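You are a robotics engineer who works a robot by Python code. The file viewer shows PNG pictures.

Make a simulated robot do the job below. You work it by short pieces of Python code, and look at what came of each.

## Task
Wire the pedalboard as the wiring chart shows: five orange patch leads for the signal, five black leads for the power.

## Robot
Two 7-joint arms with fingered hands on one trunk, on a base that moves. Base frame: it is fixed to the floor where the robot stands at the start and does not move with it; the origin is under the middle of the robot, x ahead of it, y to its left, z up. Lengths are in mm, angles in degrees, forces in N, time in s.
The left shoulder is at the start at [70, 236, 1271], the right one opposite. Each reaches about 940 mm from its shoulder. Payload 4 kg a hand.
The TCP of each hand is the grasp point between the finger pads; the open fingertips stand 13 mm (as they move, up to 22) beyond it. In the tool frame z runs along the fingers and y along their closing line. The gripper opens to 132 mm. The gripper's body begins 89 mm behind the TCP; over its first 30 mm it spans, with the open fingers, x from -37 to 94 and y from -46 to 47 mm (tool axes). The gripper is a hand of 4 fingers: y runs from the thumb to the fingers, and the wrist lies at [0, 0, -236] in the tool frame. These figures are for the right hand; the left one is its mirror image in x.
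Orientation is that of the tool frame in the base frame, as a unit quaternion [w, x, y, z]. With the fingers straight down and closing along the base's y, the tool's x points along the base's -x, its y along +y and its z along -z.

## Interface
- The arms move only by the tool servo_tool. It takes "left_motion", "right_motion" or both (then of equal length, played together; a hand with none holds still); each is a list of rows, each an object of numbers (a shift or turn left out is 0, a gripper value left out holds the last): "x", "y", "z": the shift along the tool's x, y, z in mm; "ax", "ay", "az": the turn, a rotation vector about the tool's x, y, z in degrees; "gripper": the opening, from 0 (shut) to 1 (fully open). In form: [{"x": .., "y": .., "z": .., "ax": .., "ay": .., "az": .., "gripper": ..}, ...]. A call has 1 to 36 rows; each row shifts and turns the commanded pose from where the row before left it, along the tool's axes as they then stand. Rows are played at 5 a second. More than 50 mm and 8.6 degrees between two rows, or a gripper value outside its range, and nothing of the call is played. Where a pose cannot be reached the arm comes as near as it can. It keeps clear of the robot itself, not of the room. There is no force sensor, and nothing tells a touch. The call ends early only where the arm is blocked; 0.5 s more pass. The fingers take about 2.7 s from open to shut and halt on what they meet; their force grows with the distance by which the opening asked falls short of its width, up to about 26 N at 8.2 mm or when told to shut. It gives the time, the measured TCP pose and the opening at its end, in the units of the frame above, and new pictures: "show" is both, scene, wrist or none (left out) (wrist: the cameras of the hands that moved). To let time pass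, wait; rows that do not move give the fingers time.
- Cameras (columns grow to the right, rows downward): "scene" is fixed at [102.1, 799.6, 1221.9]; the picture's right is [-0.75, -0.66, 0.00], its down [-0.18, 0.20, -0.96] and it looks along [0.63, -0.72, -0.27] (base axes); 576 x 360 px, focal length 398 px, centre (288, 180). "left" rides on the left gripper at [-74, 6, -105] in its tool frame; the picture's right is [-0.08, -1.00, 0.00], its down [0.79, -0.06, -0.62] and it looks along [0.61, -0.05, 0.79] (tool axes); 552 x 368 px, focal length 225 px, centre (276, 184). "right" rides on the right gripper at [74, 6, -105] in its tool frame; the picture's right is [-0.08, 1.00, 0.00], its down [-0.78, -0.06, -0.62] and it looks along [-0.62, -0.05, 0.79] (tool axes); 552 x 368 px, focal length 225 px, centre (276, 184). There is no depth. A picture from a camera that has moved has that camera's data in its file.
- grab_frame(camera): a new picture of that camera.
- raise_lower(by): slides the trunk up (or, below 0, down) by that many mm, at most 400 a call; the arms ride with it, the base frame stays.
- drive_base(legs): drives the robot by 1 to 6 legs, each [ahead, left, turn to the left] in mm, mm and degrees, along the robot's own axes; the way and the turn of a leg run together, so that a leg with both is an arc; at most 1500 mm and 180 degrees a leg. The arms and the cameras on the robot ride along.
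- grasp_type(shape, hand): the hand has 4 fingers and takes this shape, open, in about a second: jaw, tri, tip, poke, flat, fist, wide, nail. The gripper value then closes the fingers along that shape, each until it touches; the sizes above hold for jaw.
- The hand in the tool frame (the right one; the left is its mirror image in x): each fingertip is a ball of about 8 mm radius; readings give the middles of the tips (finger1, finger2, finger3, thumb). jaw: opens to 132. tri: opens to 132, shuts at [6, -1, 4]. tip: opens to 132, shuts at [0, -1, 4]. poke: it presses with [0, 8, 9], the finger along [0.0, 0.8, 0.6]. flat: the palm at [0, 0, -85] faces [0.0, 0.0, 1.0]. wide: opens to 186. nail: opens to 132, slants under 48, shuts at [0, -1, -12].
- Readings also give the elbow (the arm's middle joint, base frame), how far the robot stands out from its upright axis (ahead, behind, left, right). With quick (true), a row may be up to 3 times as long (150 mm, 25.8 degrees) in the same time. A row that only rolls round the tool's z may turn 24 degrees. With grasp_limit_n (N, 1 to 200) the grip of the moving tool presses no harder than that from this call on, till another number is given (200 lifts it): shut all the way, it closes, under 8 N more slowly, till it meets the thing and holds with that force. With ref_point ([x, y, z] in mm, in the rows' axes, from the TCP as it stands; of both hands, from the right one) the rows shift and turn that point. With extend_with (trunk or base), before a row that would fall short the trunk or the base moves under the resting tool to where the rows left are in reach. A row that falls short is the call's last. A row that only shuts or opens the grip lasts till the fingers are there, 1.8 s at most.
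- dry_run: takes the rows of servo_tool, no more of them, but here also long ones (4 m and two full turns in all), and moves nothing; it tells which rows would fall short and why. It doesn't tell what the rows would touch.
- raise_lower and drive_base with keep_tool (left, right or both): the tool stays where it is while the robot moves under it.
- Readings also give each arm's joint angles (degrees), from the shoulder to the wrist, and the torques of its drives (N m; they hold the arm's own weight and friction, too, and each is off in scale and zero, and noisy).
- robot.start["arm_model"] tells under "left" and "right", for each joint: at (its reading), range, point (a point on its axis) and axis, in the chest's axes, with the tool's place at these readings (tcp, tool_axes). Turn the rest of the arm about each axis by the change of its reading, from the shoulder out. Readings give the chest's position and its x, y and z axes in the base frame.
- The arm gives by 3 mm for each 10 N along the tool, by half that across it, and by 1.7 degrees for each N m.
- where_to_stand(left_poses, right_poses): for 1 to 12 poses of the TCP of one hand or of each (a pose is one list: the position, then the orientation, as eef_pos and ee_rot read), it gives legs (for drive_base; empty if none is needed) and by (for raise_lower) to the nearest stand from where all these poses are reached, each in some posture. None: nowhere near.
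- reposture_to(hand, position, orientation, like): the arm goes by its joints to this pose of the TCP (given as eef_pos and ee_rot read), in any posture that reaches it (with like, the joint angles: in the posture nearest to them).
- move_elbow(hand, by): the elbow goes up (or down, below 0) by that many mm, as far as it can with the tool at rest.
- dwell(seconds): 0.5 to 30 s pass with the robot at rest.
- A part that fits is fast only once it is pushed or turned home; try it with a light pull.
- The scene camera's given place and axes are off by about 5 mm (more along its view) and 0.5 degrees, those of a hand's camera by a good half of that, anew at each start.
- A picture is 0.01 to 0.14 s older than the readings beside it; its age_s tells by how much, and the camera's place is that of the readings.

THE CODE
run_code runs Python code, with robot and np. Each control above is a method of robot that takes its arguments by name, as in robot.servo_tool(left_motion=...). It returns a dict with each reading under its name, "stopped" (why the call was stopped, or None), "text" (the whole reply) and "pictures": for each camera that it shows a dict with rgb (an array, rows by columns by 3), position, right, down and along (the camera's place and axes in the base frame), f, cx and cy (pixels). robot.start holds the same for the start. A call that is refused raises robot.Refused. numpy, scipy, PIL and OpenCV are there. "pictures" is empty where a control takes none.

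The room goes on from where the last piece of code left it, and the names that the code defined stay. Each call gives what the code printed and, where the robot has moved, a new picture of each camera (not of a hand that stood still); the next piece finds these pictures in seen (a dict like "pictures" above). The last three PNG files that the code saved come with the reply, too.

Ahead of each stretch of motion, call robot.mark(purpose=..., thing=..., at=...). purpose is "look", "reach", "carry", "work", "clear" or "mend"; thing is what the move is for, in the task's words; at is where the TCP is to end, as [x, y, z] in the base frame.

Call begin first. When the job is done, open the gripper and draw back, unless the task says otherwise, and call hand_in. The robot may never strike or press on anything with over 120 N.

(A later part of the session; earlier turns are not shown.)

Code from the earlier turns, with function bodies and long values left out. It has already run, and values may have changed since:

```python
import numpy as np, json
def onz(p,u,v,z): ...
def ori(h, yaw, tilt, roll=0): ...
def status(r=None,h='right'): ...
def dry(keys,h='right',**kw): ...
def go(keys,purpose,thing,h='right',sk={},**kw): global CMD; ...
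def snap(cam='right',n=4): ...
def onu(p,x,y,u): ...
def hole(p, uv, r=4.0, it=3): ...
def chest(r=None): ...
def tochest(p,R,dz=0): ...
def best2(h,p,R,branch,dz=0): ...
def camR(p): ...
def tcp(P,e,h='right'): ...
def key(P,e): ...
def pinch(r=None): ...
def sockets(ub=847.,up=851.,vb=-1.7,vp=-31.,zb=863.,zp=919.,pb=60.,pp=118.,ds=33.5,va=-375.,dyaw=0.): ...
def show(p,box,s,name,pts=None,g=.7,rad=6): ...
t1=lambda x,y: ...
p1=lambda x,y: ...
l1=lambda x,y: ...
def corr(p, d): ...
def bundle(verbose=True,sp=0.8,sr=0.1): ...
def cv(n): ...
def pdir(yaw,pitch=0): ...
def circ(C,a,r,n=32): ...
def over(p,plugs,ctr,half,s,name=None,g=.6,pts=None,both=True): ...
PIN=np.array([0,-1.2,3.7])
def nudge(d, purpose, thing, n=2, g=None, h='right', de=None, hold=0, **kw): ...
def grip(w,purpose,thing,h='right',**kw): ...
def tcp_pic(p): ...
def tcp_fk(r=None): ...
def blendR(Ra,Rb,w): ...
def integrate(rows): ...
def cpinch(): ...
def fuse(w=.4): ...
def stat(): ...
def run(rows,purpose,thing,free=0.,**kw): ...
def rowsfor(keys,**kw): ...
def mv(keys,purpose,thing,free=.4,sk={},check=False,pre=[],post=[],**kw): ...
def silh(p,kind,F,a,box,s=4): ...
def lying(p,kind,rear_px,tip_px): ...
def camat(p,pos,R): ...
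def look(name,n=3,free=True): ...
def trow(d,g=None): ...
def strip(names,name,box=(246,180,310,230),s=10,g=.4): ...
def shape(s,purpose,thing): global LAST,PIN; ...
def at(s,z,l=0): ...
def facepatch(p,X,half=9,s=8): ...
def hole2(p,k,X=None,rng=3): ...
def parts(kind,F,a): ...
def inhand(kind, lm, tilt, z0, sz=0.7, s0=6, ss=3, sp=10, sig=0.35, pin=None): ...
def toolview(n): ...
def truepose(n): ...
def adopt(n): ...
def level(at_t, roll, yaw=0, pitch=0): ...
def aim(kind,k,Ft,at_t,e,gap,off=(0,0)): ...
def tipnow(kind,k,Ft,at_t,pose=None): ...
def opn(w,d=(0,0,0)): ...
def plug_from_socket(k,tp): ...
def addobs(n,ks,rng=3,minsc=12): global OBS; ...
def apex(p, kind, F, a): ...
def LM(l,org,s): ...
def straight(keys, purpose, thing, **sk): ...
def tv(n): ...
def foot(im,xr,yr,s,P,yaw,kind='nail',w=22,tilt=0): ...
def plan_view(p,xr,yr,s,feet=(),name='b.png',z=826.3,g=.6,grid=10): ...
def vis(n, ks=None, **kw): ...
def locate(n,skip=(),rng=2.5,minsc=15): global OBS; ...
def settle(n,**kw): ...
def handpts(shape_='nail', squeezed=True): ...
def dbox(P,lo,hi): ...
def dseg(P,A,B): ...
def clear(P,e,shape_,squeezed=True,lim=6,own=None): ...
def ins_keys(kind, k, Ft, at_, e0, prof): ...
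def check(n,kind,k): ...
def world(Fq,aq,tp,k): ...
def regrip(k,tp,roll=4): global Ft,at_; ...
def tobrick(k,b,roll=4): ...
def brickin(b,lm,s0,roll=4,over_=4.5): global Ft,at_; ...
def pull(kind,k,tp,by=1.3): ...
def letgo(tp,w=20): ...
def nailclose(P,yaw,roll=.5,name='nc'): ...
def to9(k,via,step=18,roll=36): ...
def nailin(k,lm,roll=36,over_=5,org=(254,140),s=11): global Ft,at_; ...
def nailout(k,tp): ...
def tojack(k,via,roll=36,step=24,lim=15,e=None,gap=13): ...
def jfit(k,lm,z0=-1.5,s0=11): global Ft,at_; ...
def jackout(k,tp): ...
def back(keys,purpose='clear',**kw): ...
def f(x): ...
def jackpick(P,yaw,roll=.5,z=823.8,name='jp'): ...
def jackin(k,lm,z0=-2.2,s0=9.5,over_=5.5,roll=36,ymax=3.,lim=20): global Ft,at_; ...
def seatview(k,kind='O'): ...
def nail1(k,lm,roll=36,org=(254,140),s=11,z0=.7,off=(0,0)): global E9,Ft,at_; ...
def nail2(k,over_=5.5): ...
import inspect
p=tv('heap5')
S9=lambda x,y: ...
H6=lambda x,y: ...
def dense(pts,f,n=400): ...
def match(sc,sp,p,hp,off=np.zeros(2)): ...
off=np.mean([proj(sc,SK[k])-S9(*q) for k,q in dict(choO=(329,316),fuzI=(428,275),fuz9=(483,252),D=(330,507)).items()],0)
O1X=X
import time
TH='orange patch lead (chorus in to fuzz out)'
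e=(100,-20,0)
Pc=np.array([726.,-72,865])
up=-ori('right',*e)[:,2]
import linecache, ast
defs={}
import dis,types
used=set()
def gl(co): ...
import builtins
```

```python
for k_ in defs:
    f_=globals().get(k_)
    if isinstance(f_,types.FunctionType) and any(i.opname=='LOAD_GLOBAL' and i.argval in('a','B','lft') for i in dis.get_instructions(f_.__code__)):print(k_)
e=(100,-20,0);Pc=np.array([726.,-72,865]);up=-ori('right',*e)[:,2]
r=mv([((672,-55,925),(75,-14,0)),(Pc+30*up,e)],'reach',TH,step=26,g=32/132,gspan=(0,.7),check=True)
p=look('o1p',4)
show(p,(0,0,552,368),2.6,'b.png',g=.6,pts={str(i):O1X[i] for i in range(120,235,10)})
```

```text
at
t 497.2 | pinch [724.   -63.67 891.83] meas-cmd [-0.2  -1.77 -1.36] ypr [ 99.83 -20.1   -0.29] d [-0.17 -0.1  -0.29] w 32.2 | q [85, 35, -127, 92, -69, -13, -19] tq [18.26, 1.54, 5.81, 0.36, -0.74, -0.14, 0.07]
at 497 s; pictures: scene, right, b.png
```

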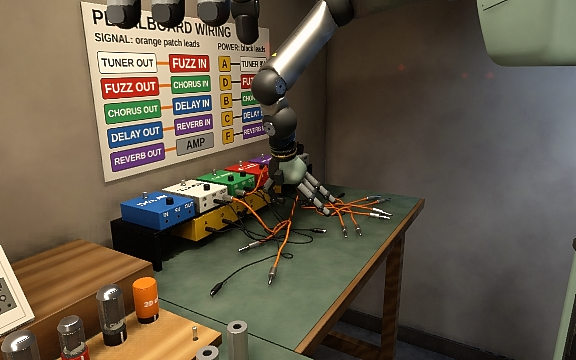

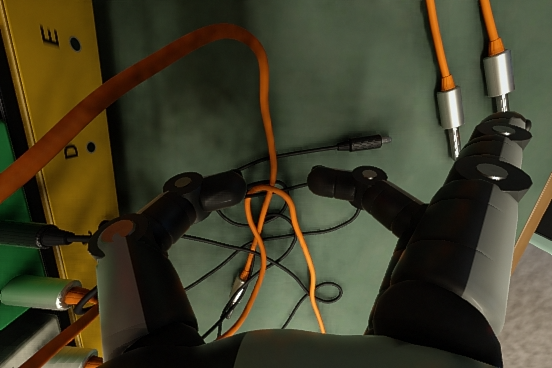

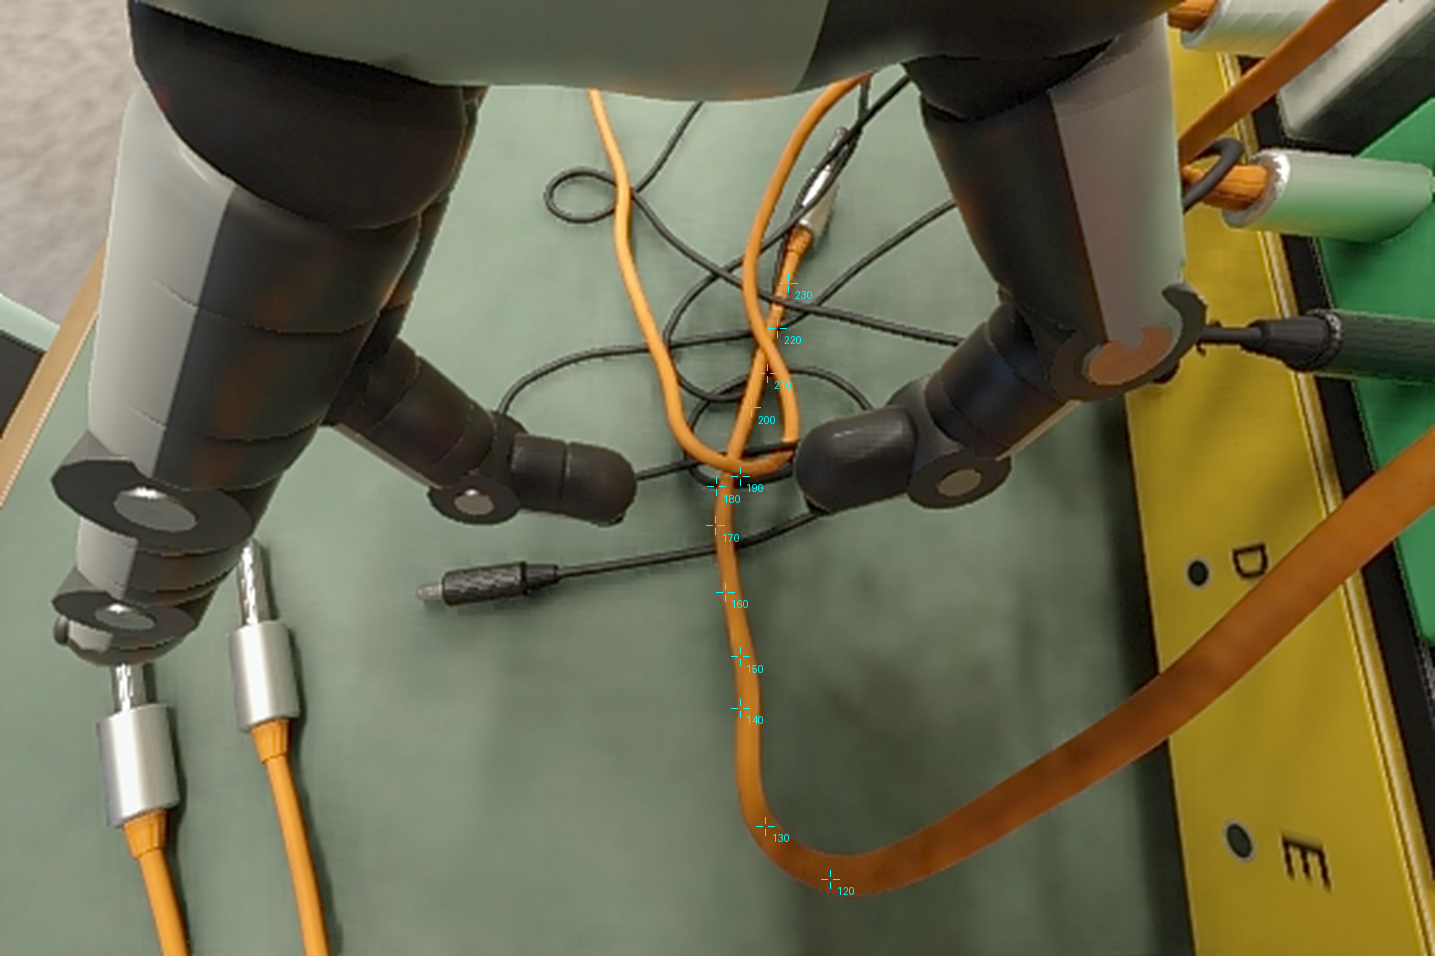

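```python
p=look('o1p',8)
show(p,(225,20,375,220),7,'a.png',g=.5)
```

```text
at 497 s; pictures: a.png
```

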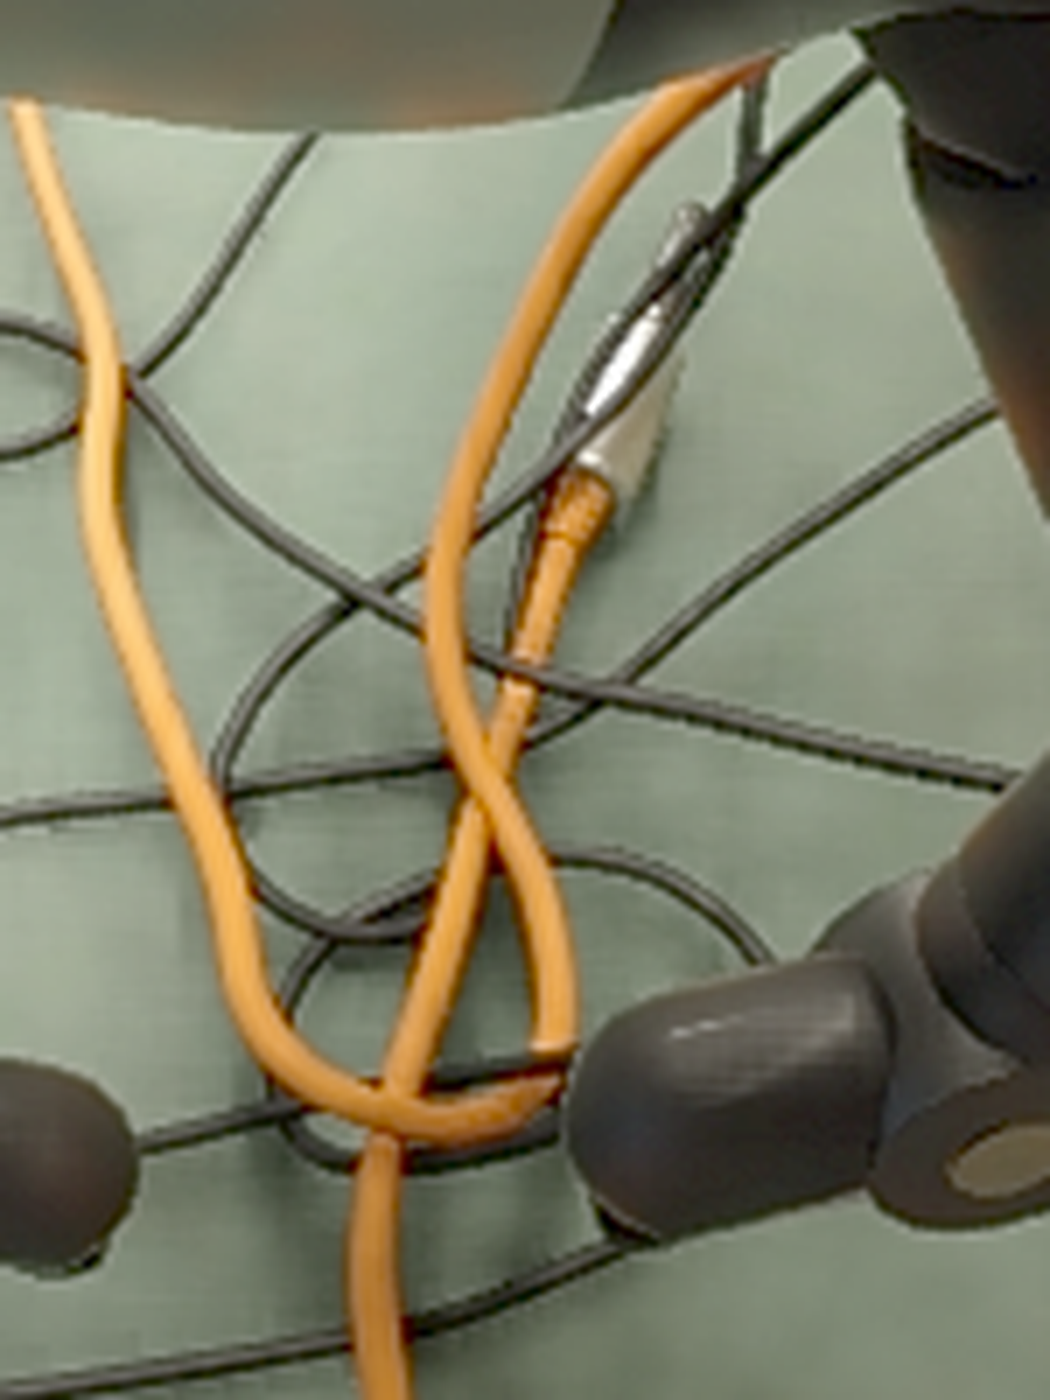

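```python
Pc=np.array([726.3,-73,865.5])-2*up
r=mv([(Pc,e)],'reach',TH,n=3,g=16/132,gspan=(.3,1),sk=dict(grasp_limit_n=7),post=[dict(gripper=0.),dict(x=0.)])
print(r['right_fingertips'])
p=look('o1p2',3)
show(p,(200,100,360,260),6,'a.png',g=.5)
```

```text
t 499.8 | pinch [726.13 -75.28 862.63] meas-cmd [-0.27 -1.61 -0.99] ypr [100.27 -20.06  -0.04] d [ 0.27 -0.06 -0.04] w 0.0 | q [81, 35, -126, 88, -66, -15, -23] tq [18.56, 1.96, 5.82, 0.34, -0.81, -0.09, 0.0]
[[22.7, 96.1, -7.1], [-0.3, 5.2, -9.9], [-23.7, 92.6, -4.0], [0.5, -10.9, -12.6]]
at 500 s; pictures: scene, right, a.png
```

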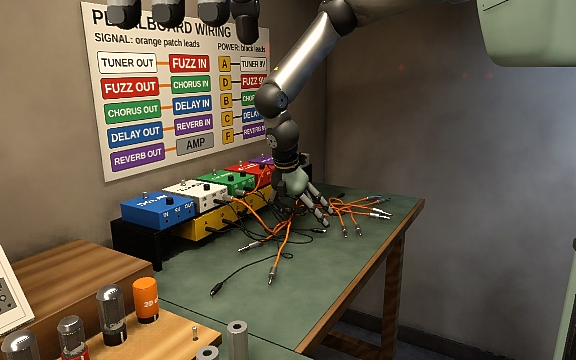

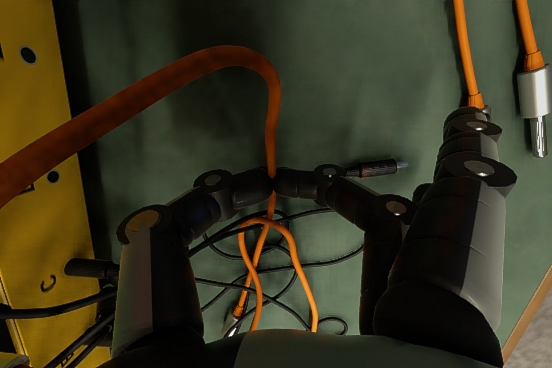

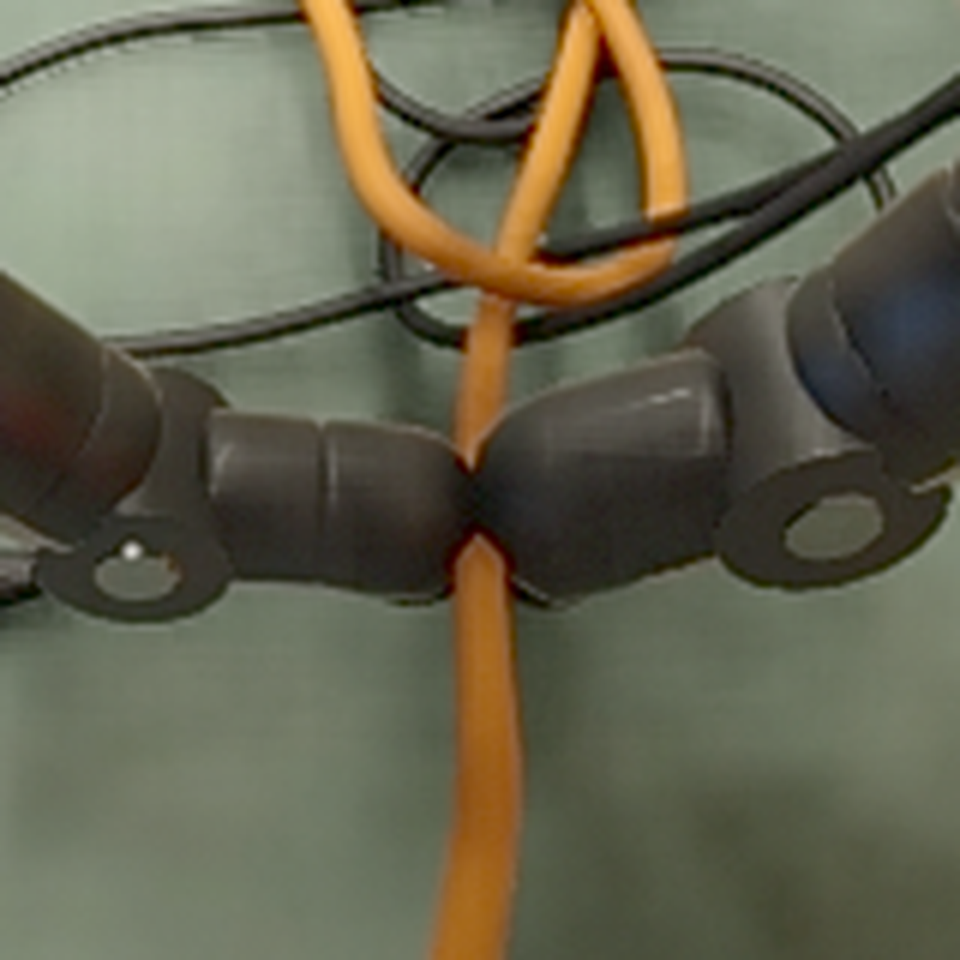

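```python
P0=cpinch()
r=mv([(P0+[-2,-28,0],e)],'mend',TH,step=10)
print(r['right_fingertips'])
p=look('o1p3',3)
show(p,(130,20,430,340),3.6,'a.png',g=.5)
```

```text
t 501.5 | pinch [ 723.75 -102.83  863.32] meas-cmd [-0.27 -0.57  0.19] ypr [ 99.85 -20.12  -0.02] d [-0.15 -0.12 -0.02] w 0.0 | q [80, 40, -125, 89, -66, -17, -26] tq [17.2, 1.62, 5.79, 0.6, -0.84, -0.15, 0.06]
[[23.0, 81.6, 3.2], [-0.3, 5.2, -9.9], [-23.1, 76.6, 3.9], [0.5, -10.9, -12.6]]
at 502 s; pictures: scene, right, a.png
```

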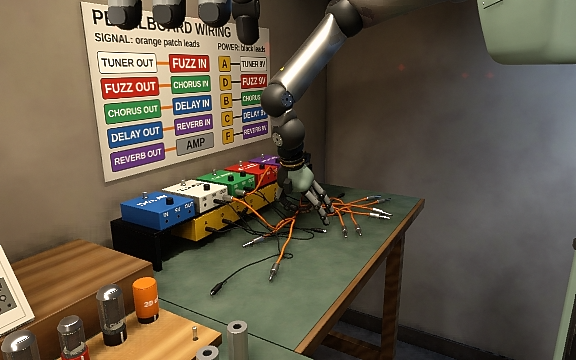

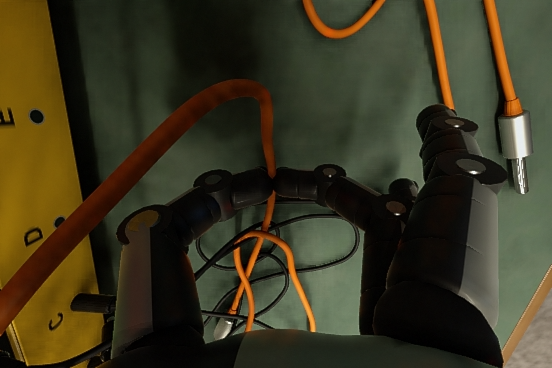

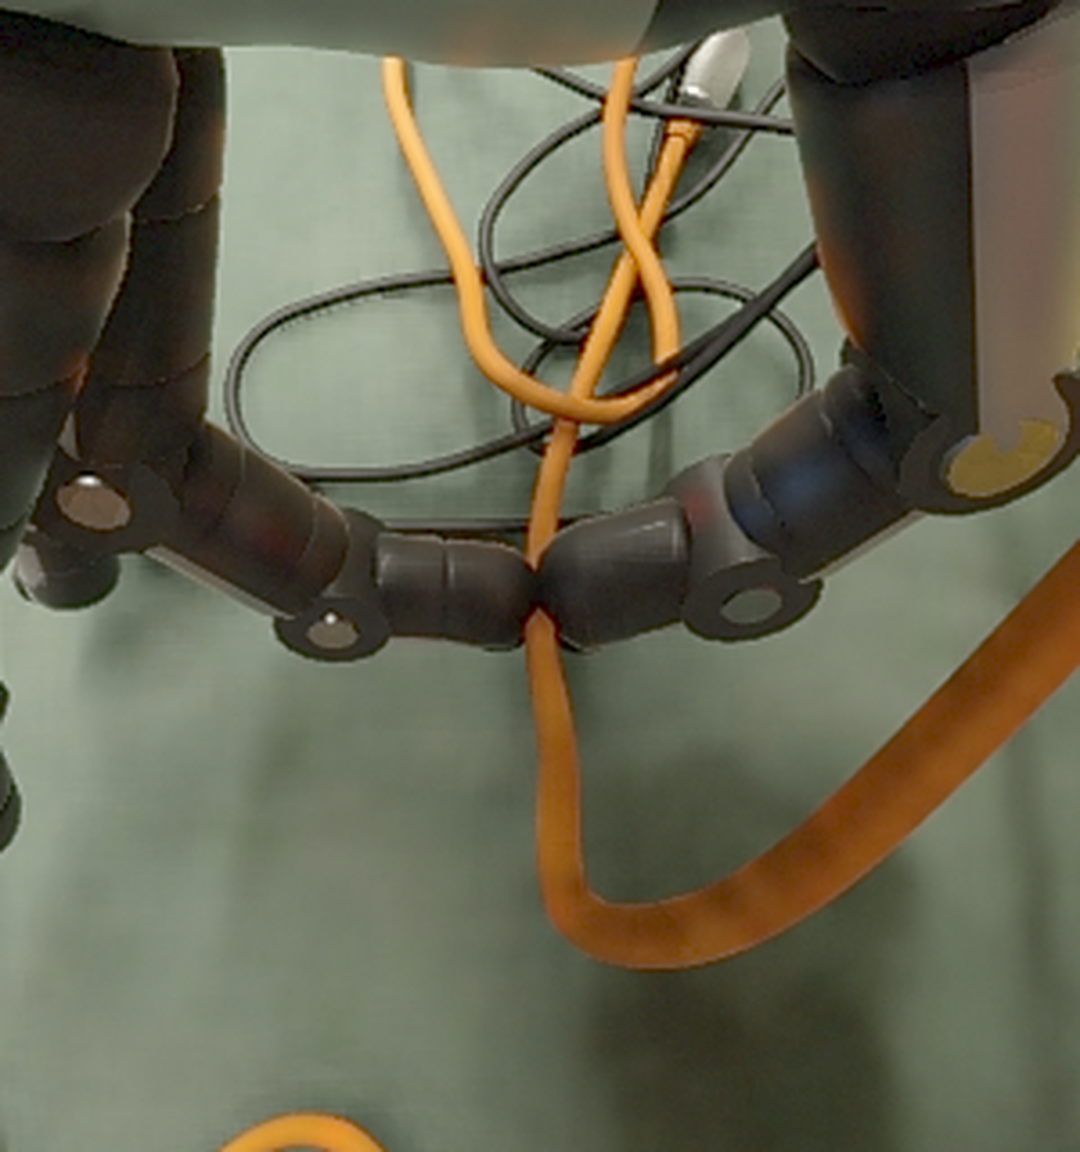

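```python
r=mv([((718,-165,866),(106,-18,0))],'mend',TH,step=14)
p=look('o1p4',3)
show(p,(130,20,430,340),3.6,'a.png',g=.5)
show(snap('scene',6),(215,150,345,280),8,'b.png',g=.7)
```

```text
t 503.4 | pinch [ 718.02 -163.31  864.42] meas-cmd [ 0.02  1.7  -1.58] ypr [105.92 -18.01  -0.12] d [-0.08 -0.01 -0.12] w 0.0 | q [80, 52, -124, 96, -62, -22, -39] tq [14.69, 2.93, 5.8, 0.33, -0.62, -0.18, 0.03]
at 504 s; pictures: scene, right, a.png, b.png
```

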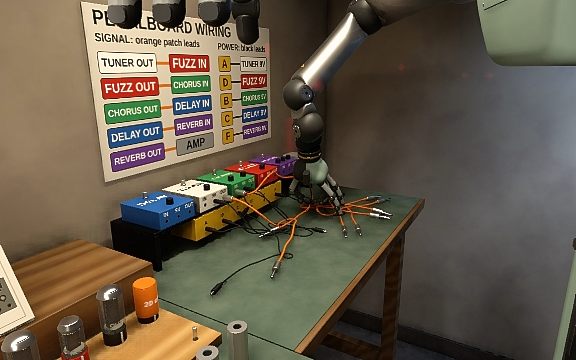

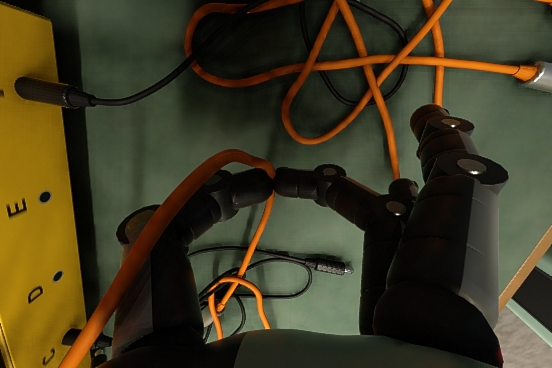

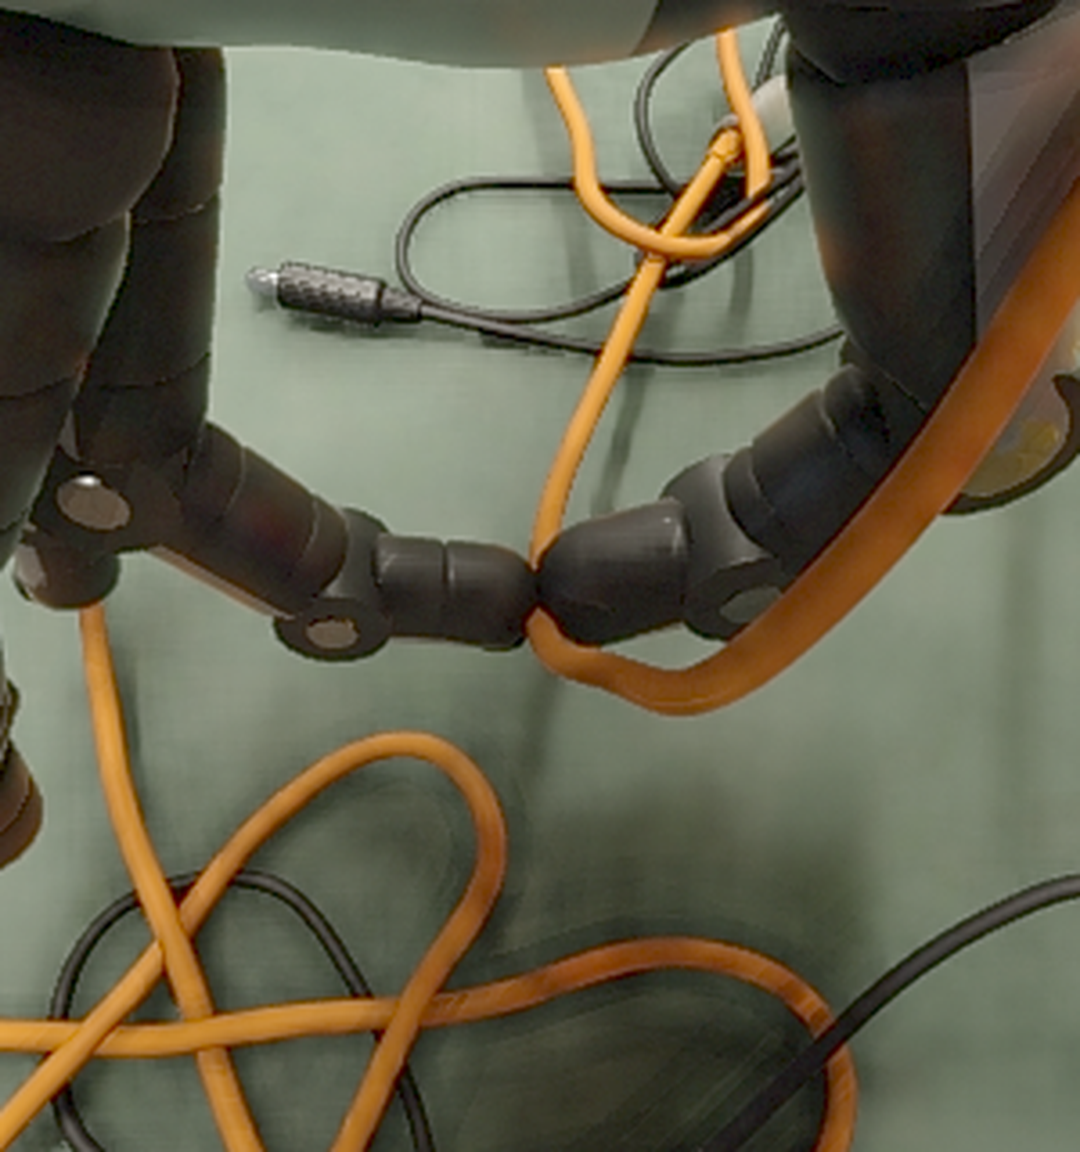

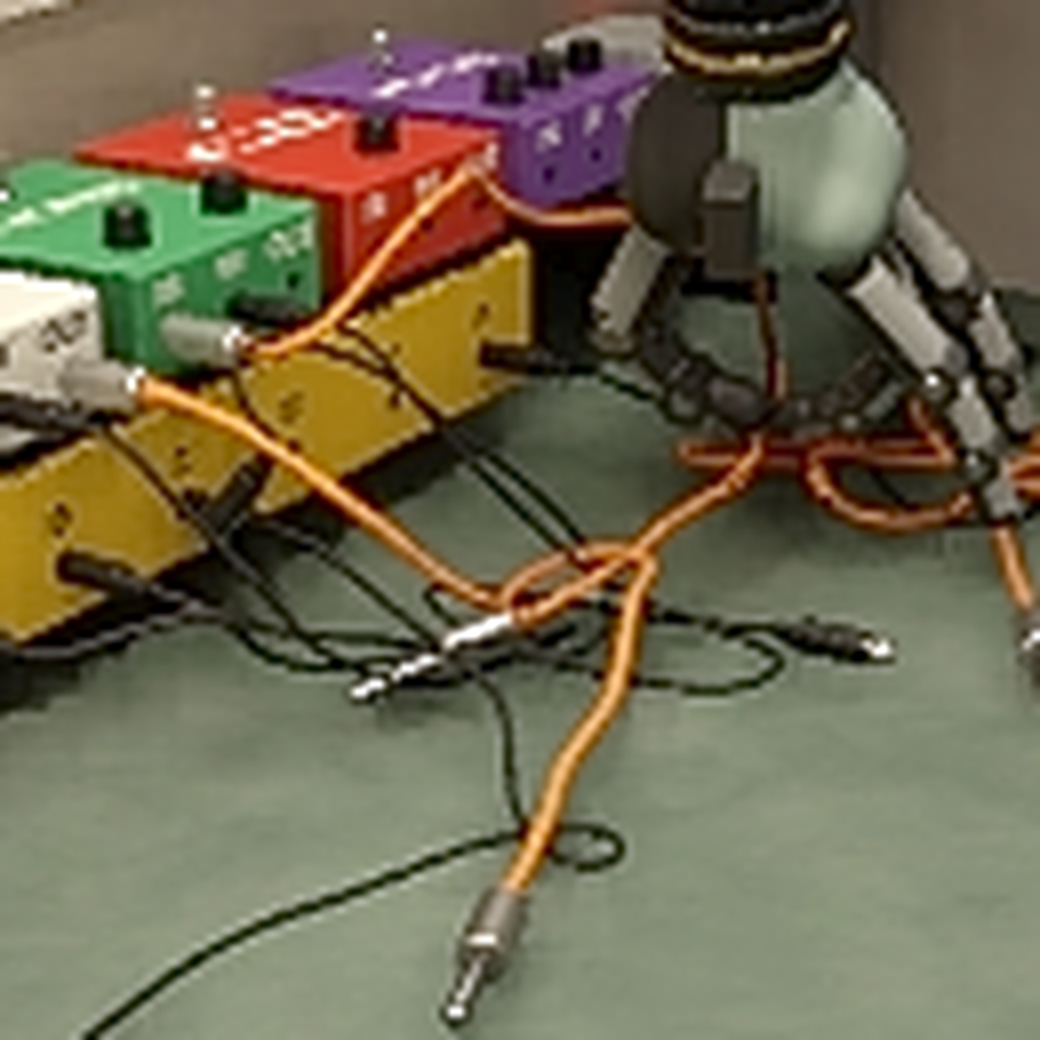

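```python
r=mv([((700,-226,874),(125,-10,0))],'mend',TH,step=18,check=True)
p=look('o1p5',3)
show(p,(130,20,430,340),3.6,'a.png',g=.5)
show(snap('scene',6),(215,150,345,280),8,'b.png',g=.7)
```

```text
t 505.7 | pinch [ 700.94 -227.44  875.18] meas-cmd [ 0.89 -1.46  1.18] ypr [124.86  -9.91   0.32] d [-0.14  0.09  0.32] w 0.0 | q [82, 70, -126, 102, -50, -20, -75] tq [10.77, 3.84, 5.02, 0.27, -0.85, -0.46, 0.11]
at 506 s; pictures: scene, right, a.png, b.png
```

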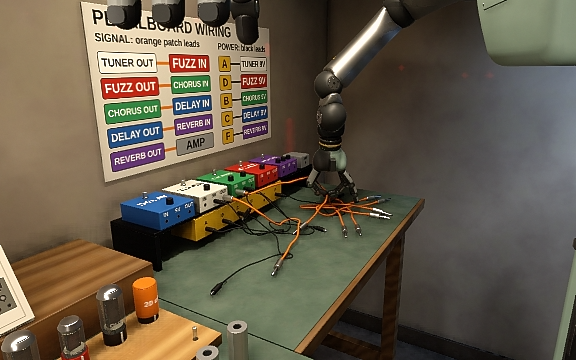

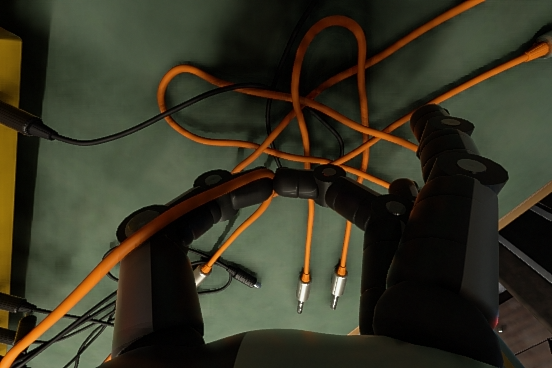

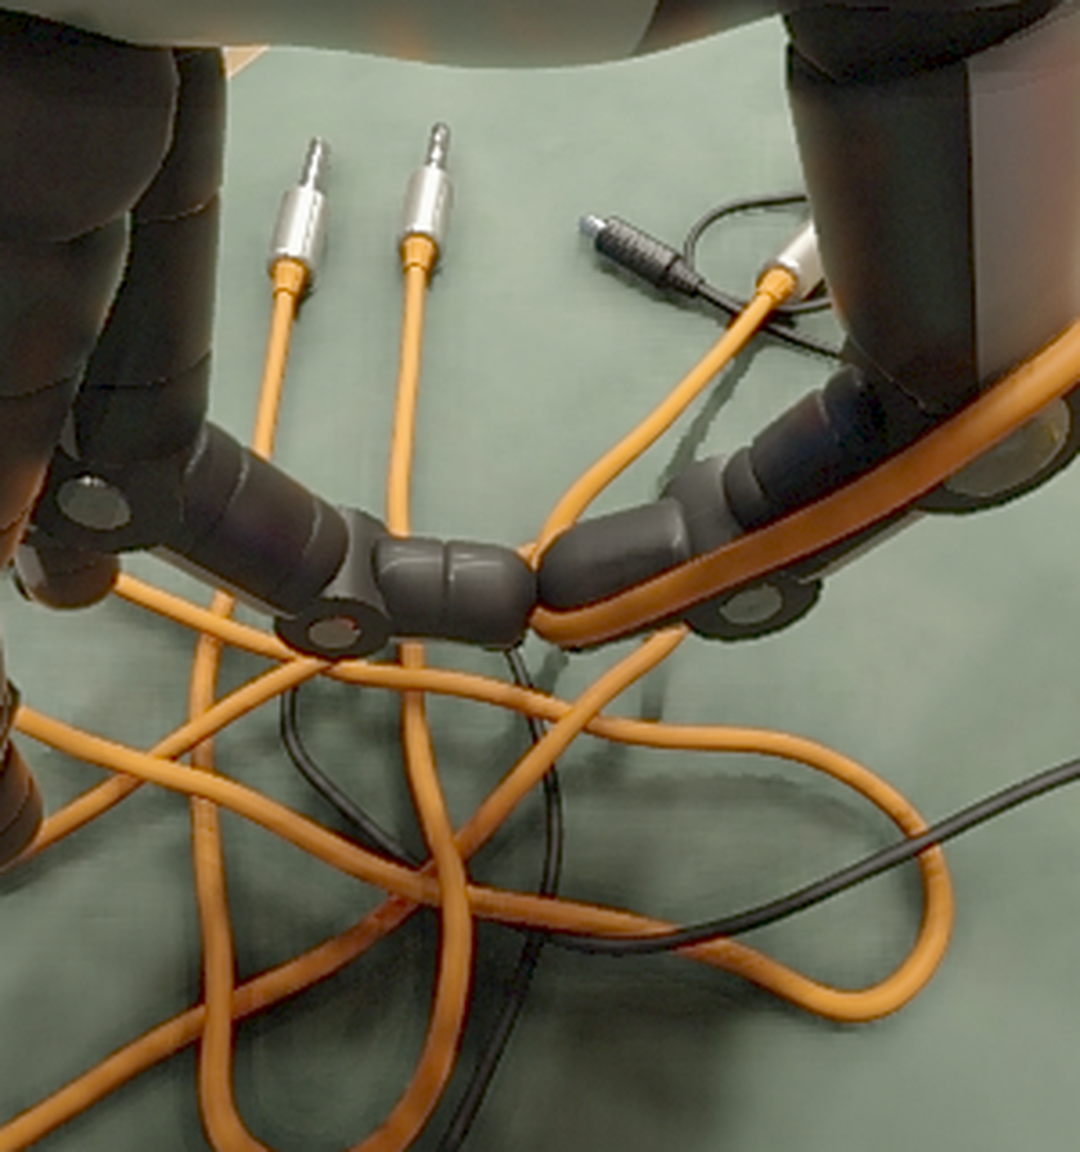

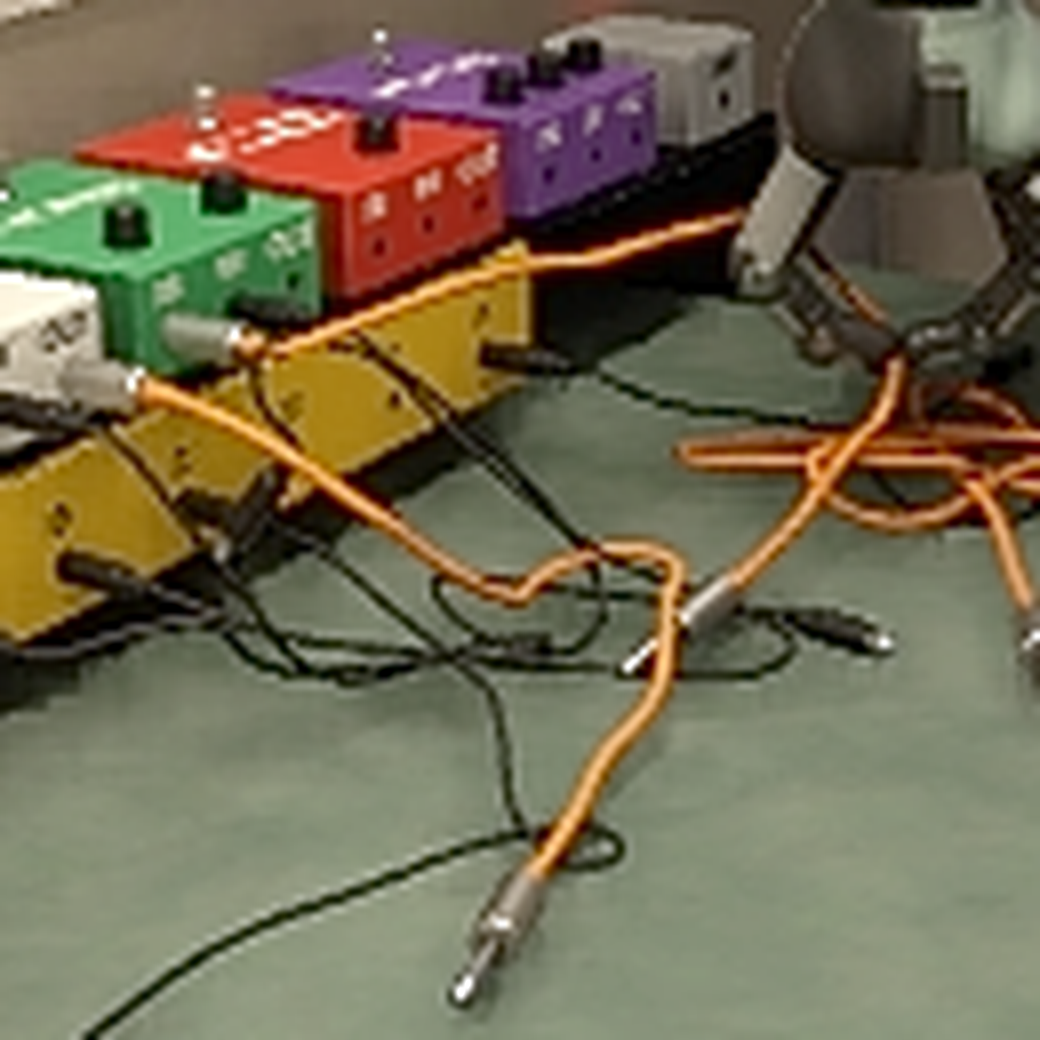

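```python
sc=snap('scene',6)
for q in [(535,878),(457,1000),(790,612),(888,643)]:print(onz(sc,*(np.array([215+q[0]/8,150+q[1]/8])+off),827).round(0))
r=mv([((685,-195,930),(128,-10,0)),((655,-135,1030),(135,-10,0)),((612,0,1048),(135,-10,0)),((602,100,1035),(135,-10,0))],'mend',TH,step=28,check=True)
p=look('o1p6',3)
show(p,(0,0,552,368),2.4,'a.png',g=.6)
show(snap('scene',6),(195,100,365,300),5.5,'b.png',g=.7)
```

```text
[654. 103. 827.]
[637. 168. 827.]
[678. -98. 827.]
[640. -91. 827.]
t 510.7 | pinch [ 600.73   97.72 1036.29] meas-cmd [-1.25 -2.27  1.26] ypr [135.06  -9.77  -0.22] d [ 0.06  0.23 -0.22] w 0.0 | q [103, 23, -119, 123, -73, -6, -17] tq [17.3, 0.56, 7.32, 0.2, -0.38, -0.01, 0.01]
at 513 s; pictures: scene, right, a.png, b.png
```

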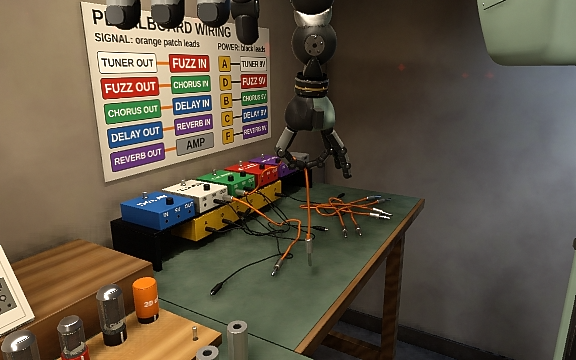

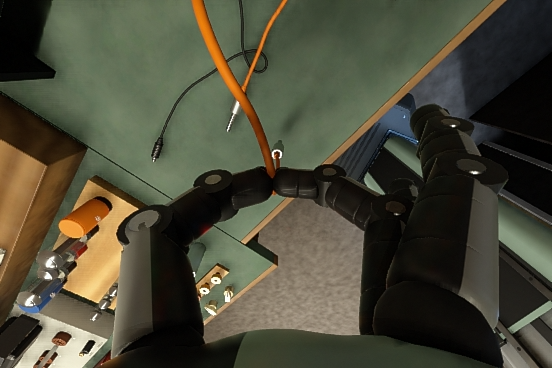

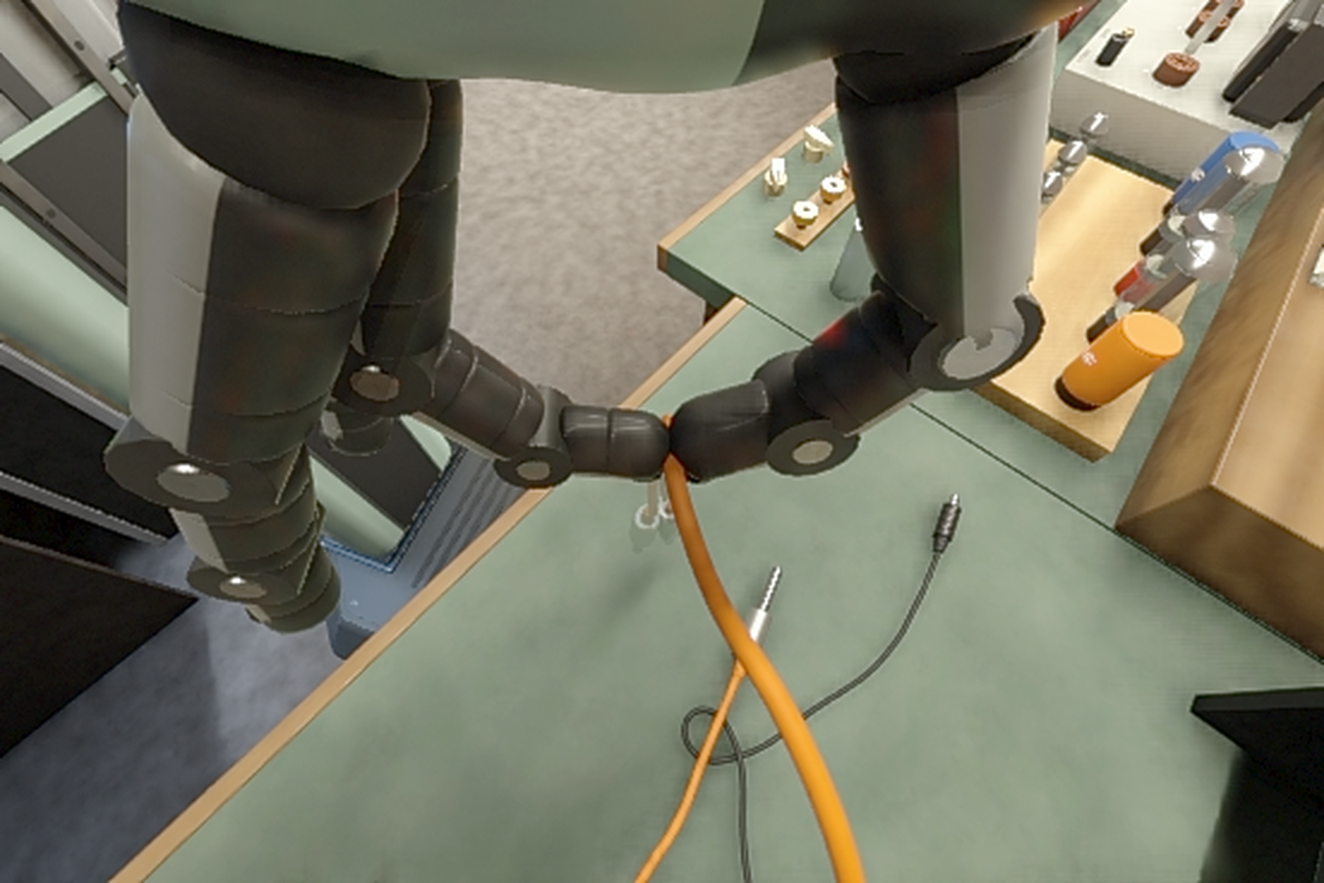

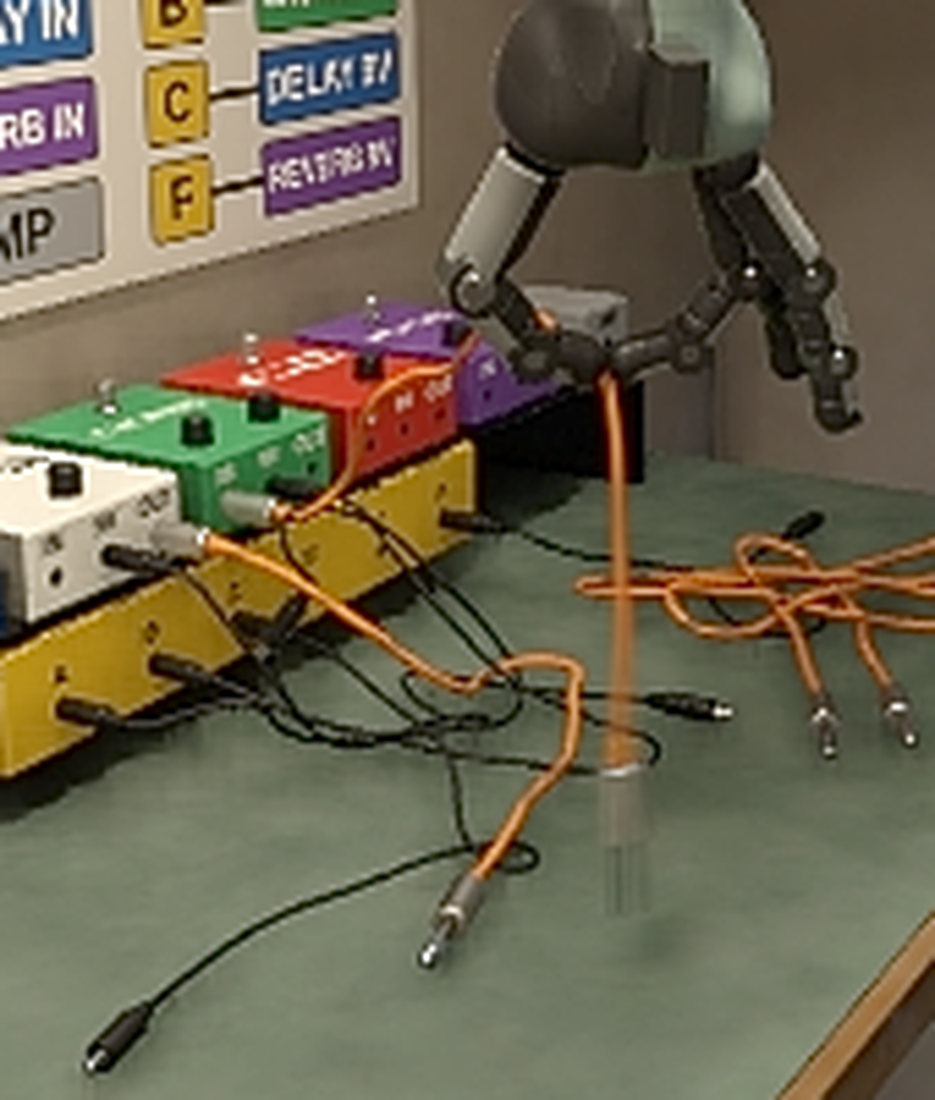

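```python
r=mv([((603,122,1018),(130,-8,0)),((592,78,960),(120,-5,0)),((572,10,880),(112,0,0)),((565,-12,833),(110,0,1))],'mend',TH,step=22,check=True)
p=look('o1p7',3)
show(p,(0,0,552,368),2.4,'a.png',g=.6)
show(snap('scene',6),(195,100,365,300),5.5,'b.png',g=.7)
```

```text
t 516.8 | pinch [564.48 -14.83 834.67] meas-cmd [-0.6  -2.87  1.69] ypr [110.18  -0.13   1.64] d [ 0.18 -0.13  0.64] w 0.0 | q [73, 44, -126, 112, -49, -26, -28] tq [12.09, 3.36, 4.04, 3.13, -0.34, 0.15, 0.06]
at 517 s; pictures: scene, right, a.png, b.png
```

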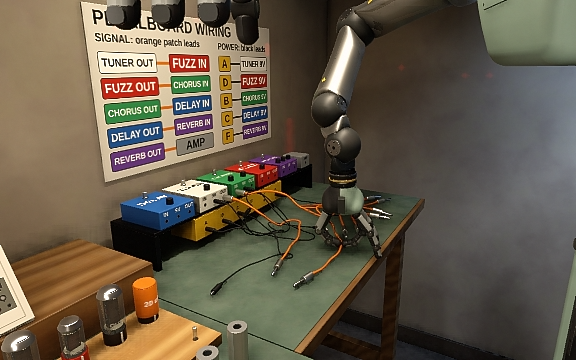

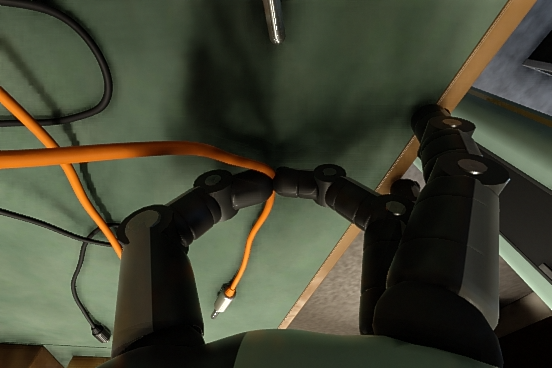

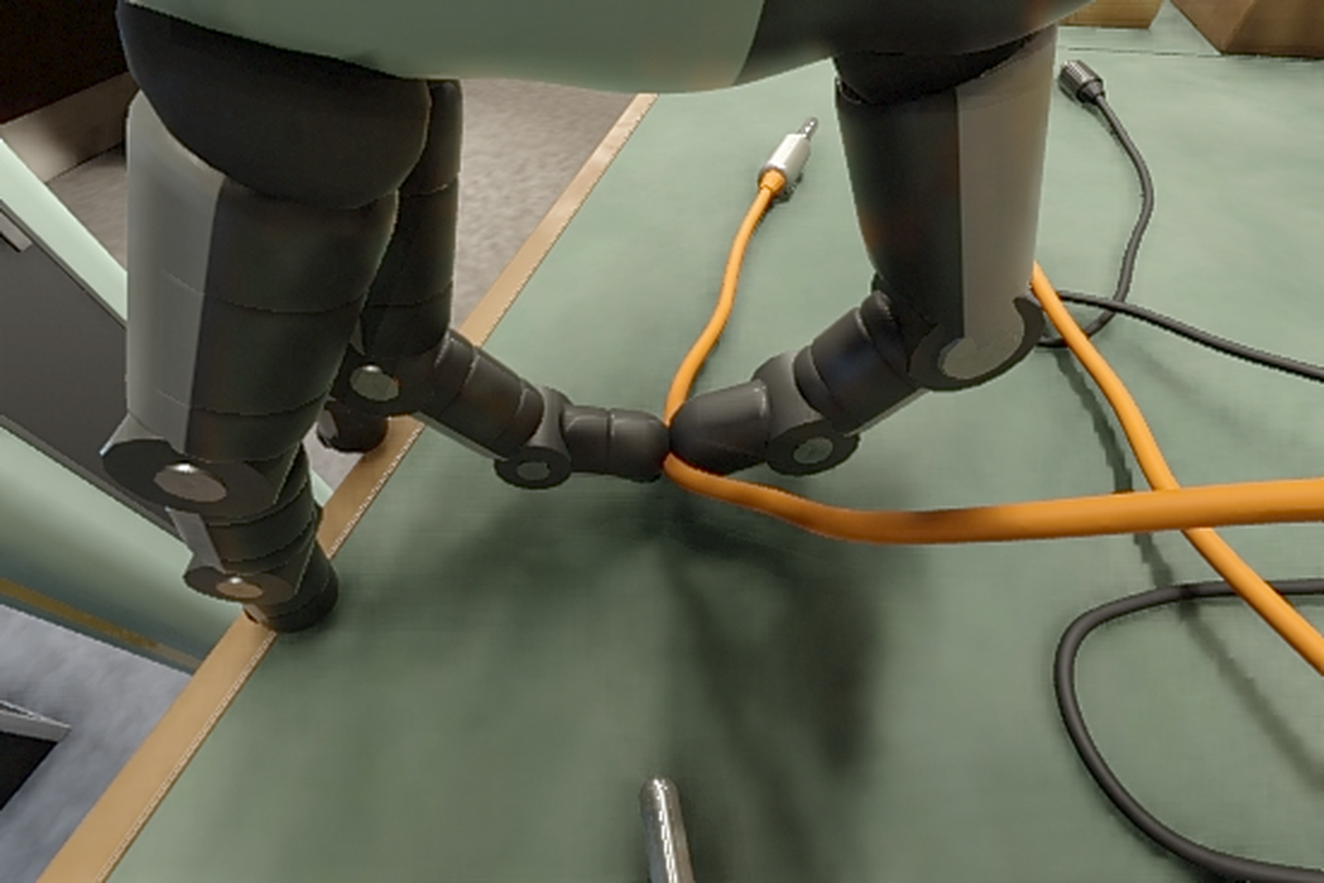

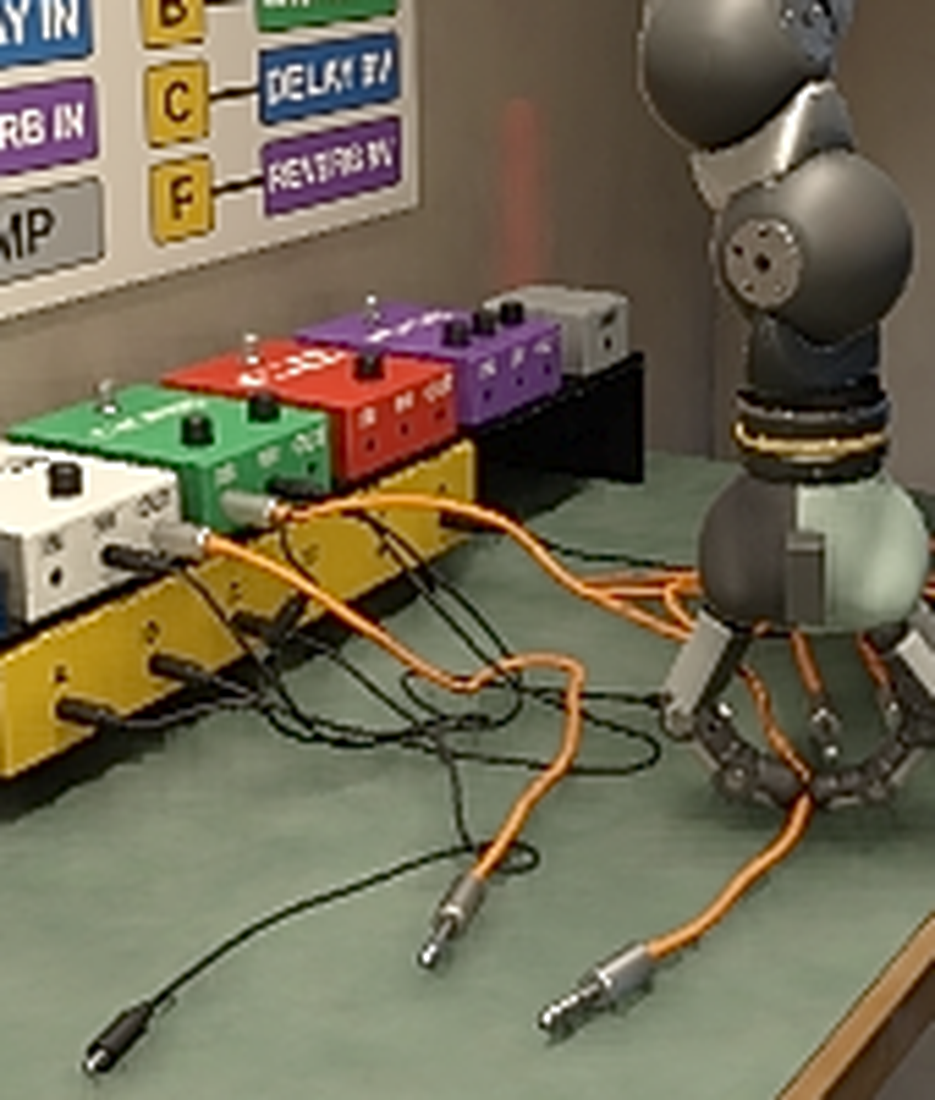

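```python
sc=snap('scene',8);p=look('o1p7',3)
show(sc,(235,175,355,255),11,'b.png',g=.7)
show(p,(270,120,552,300),5,'a.png',g=.6)
```

```text
at 517 s; pictures: b.png, a.png
```

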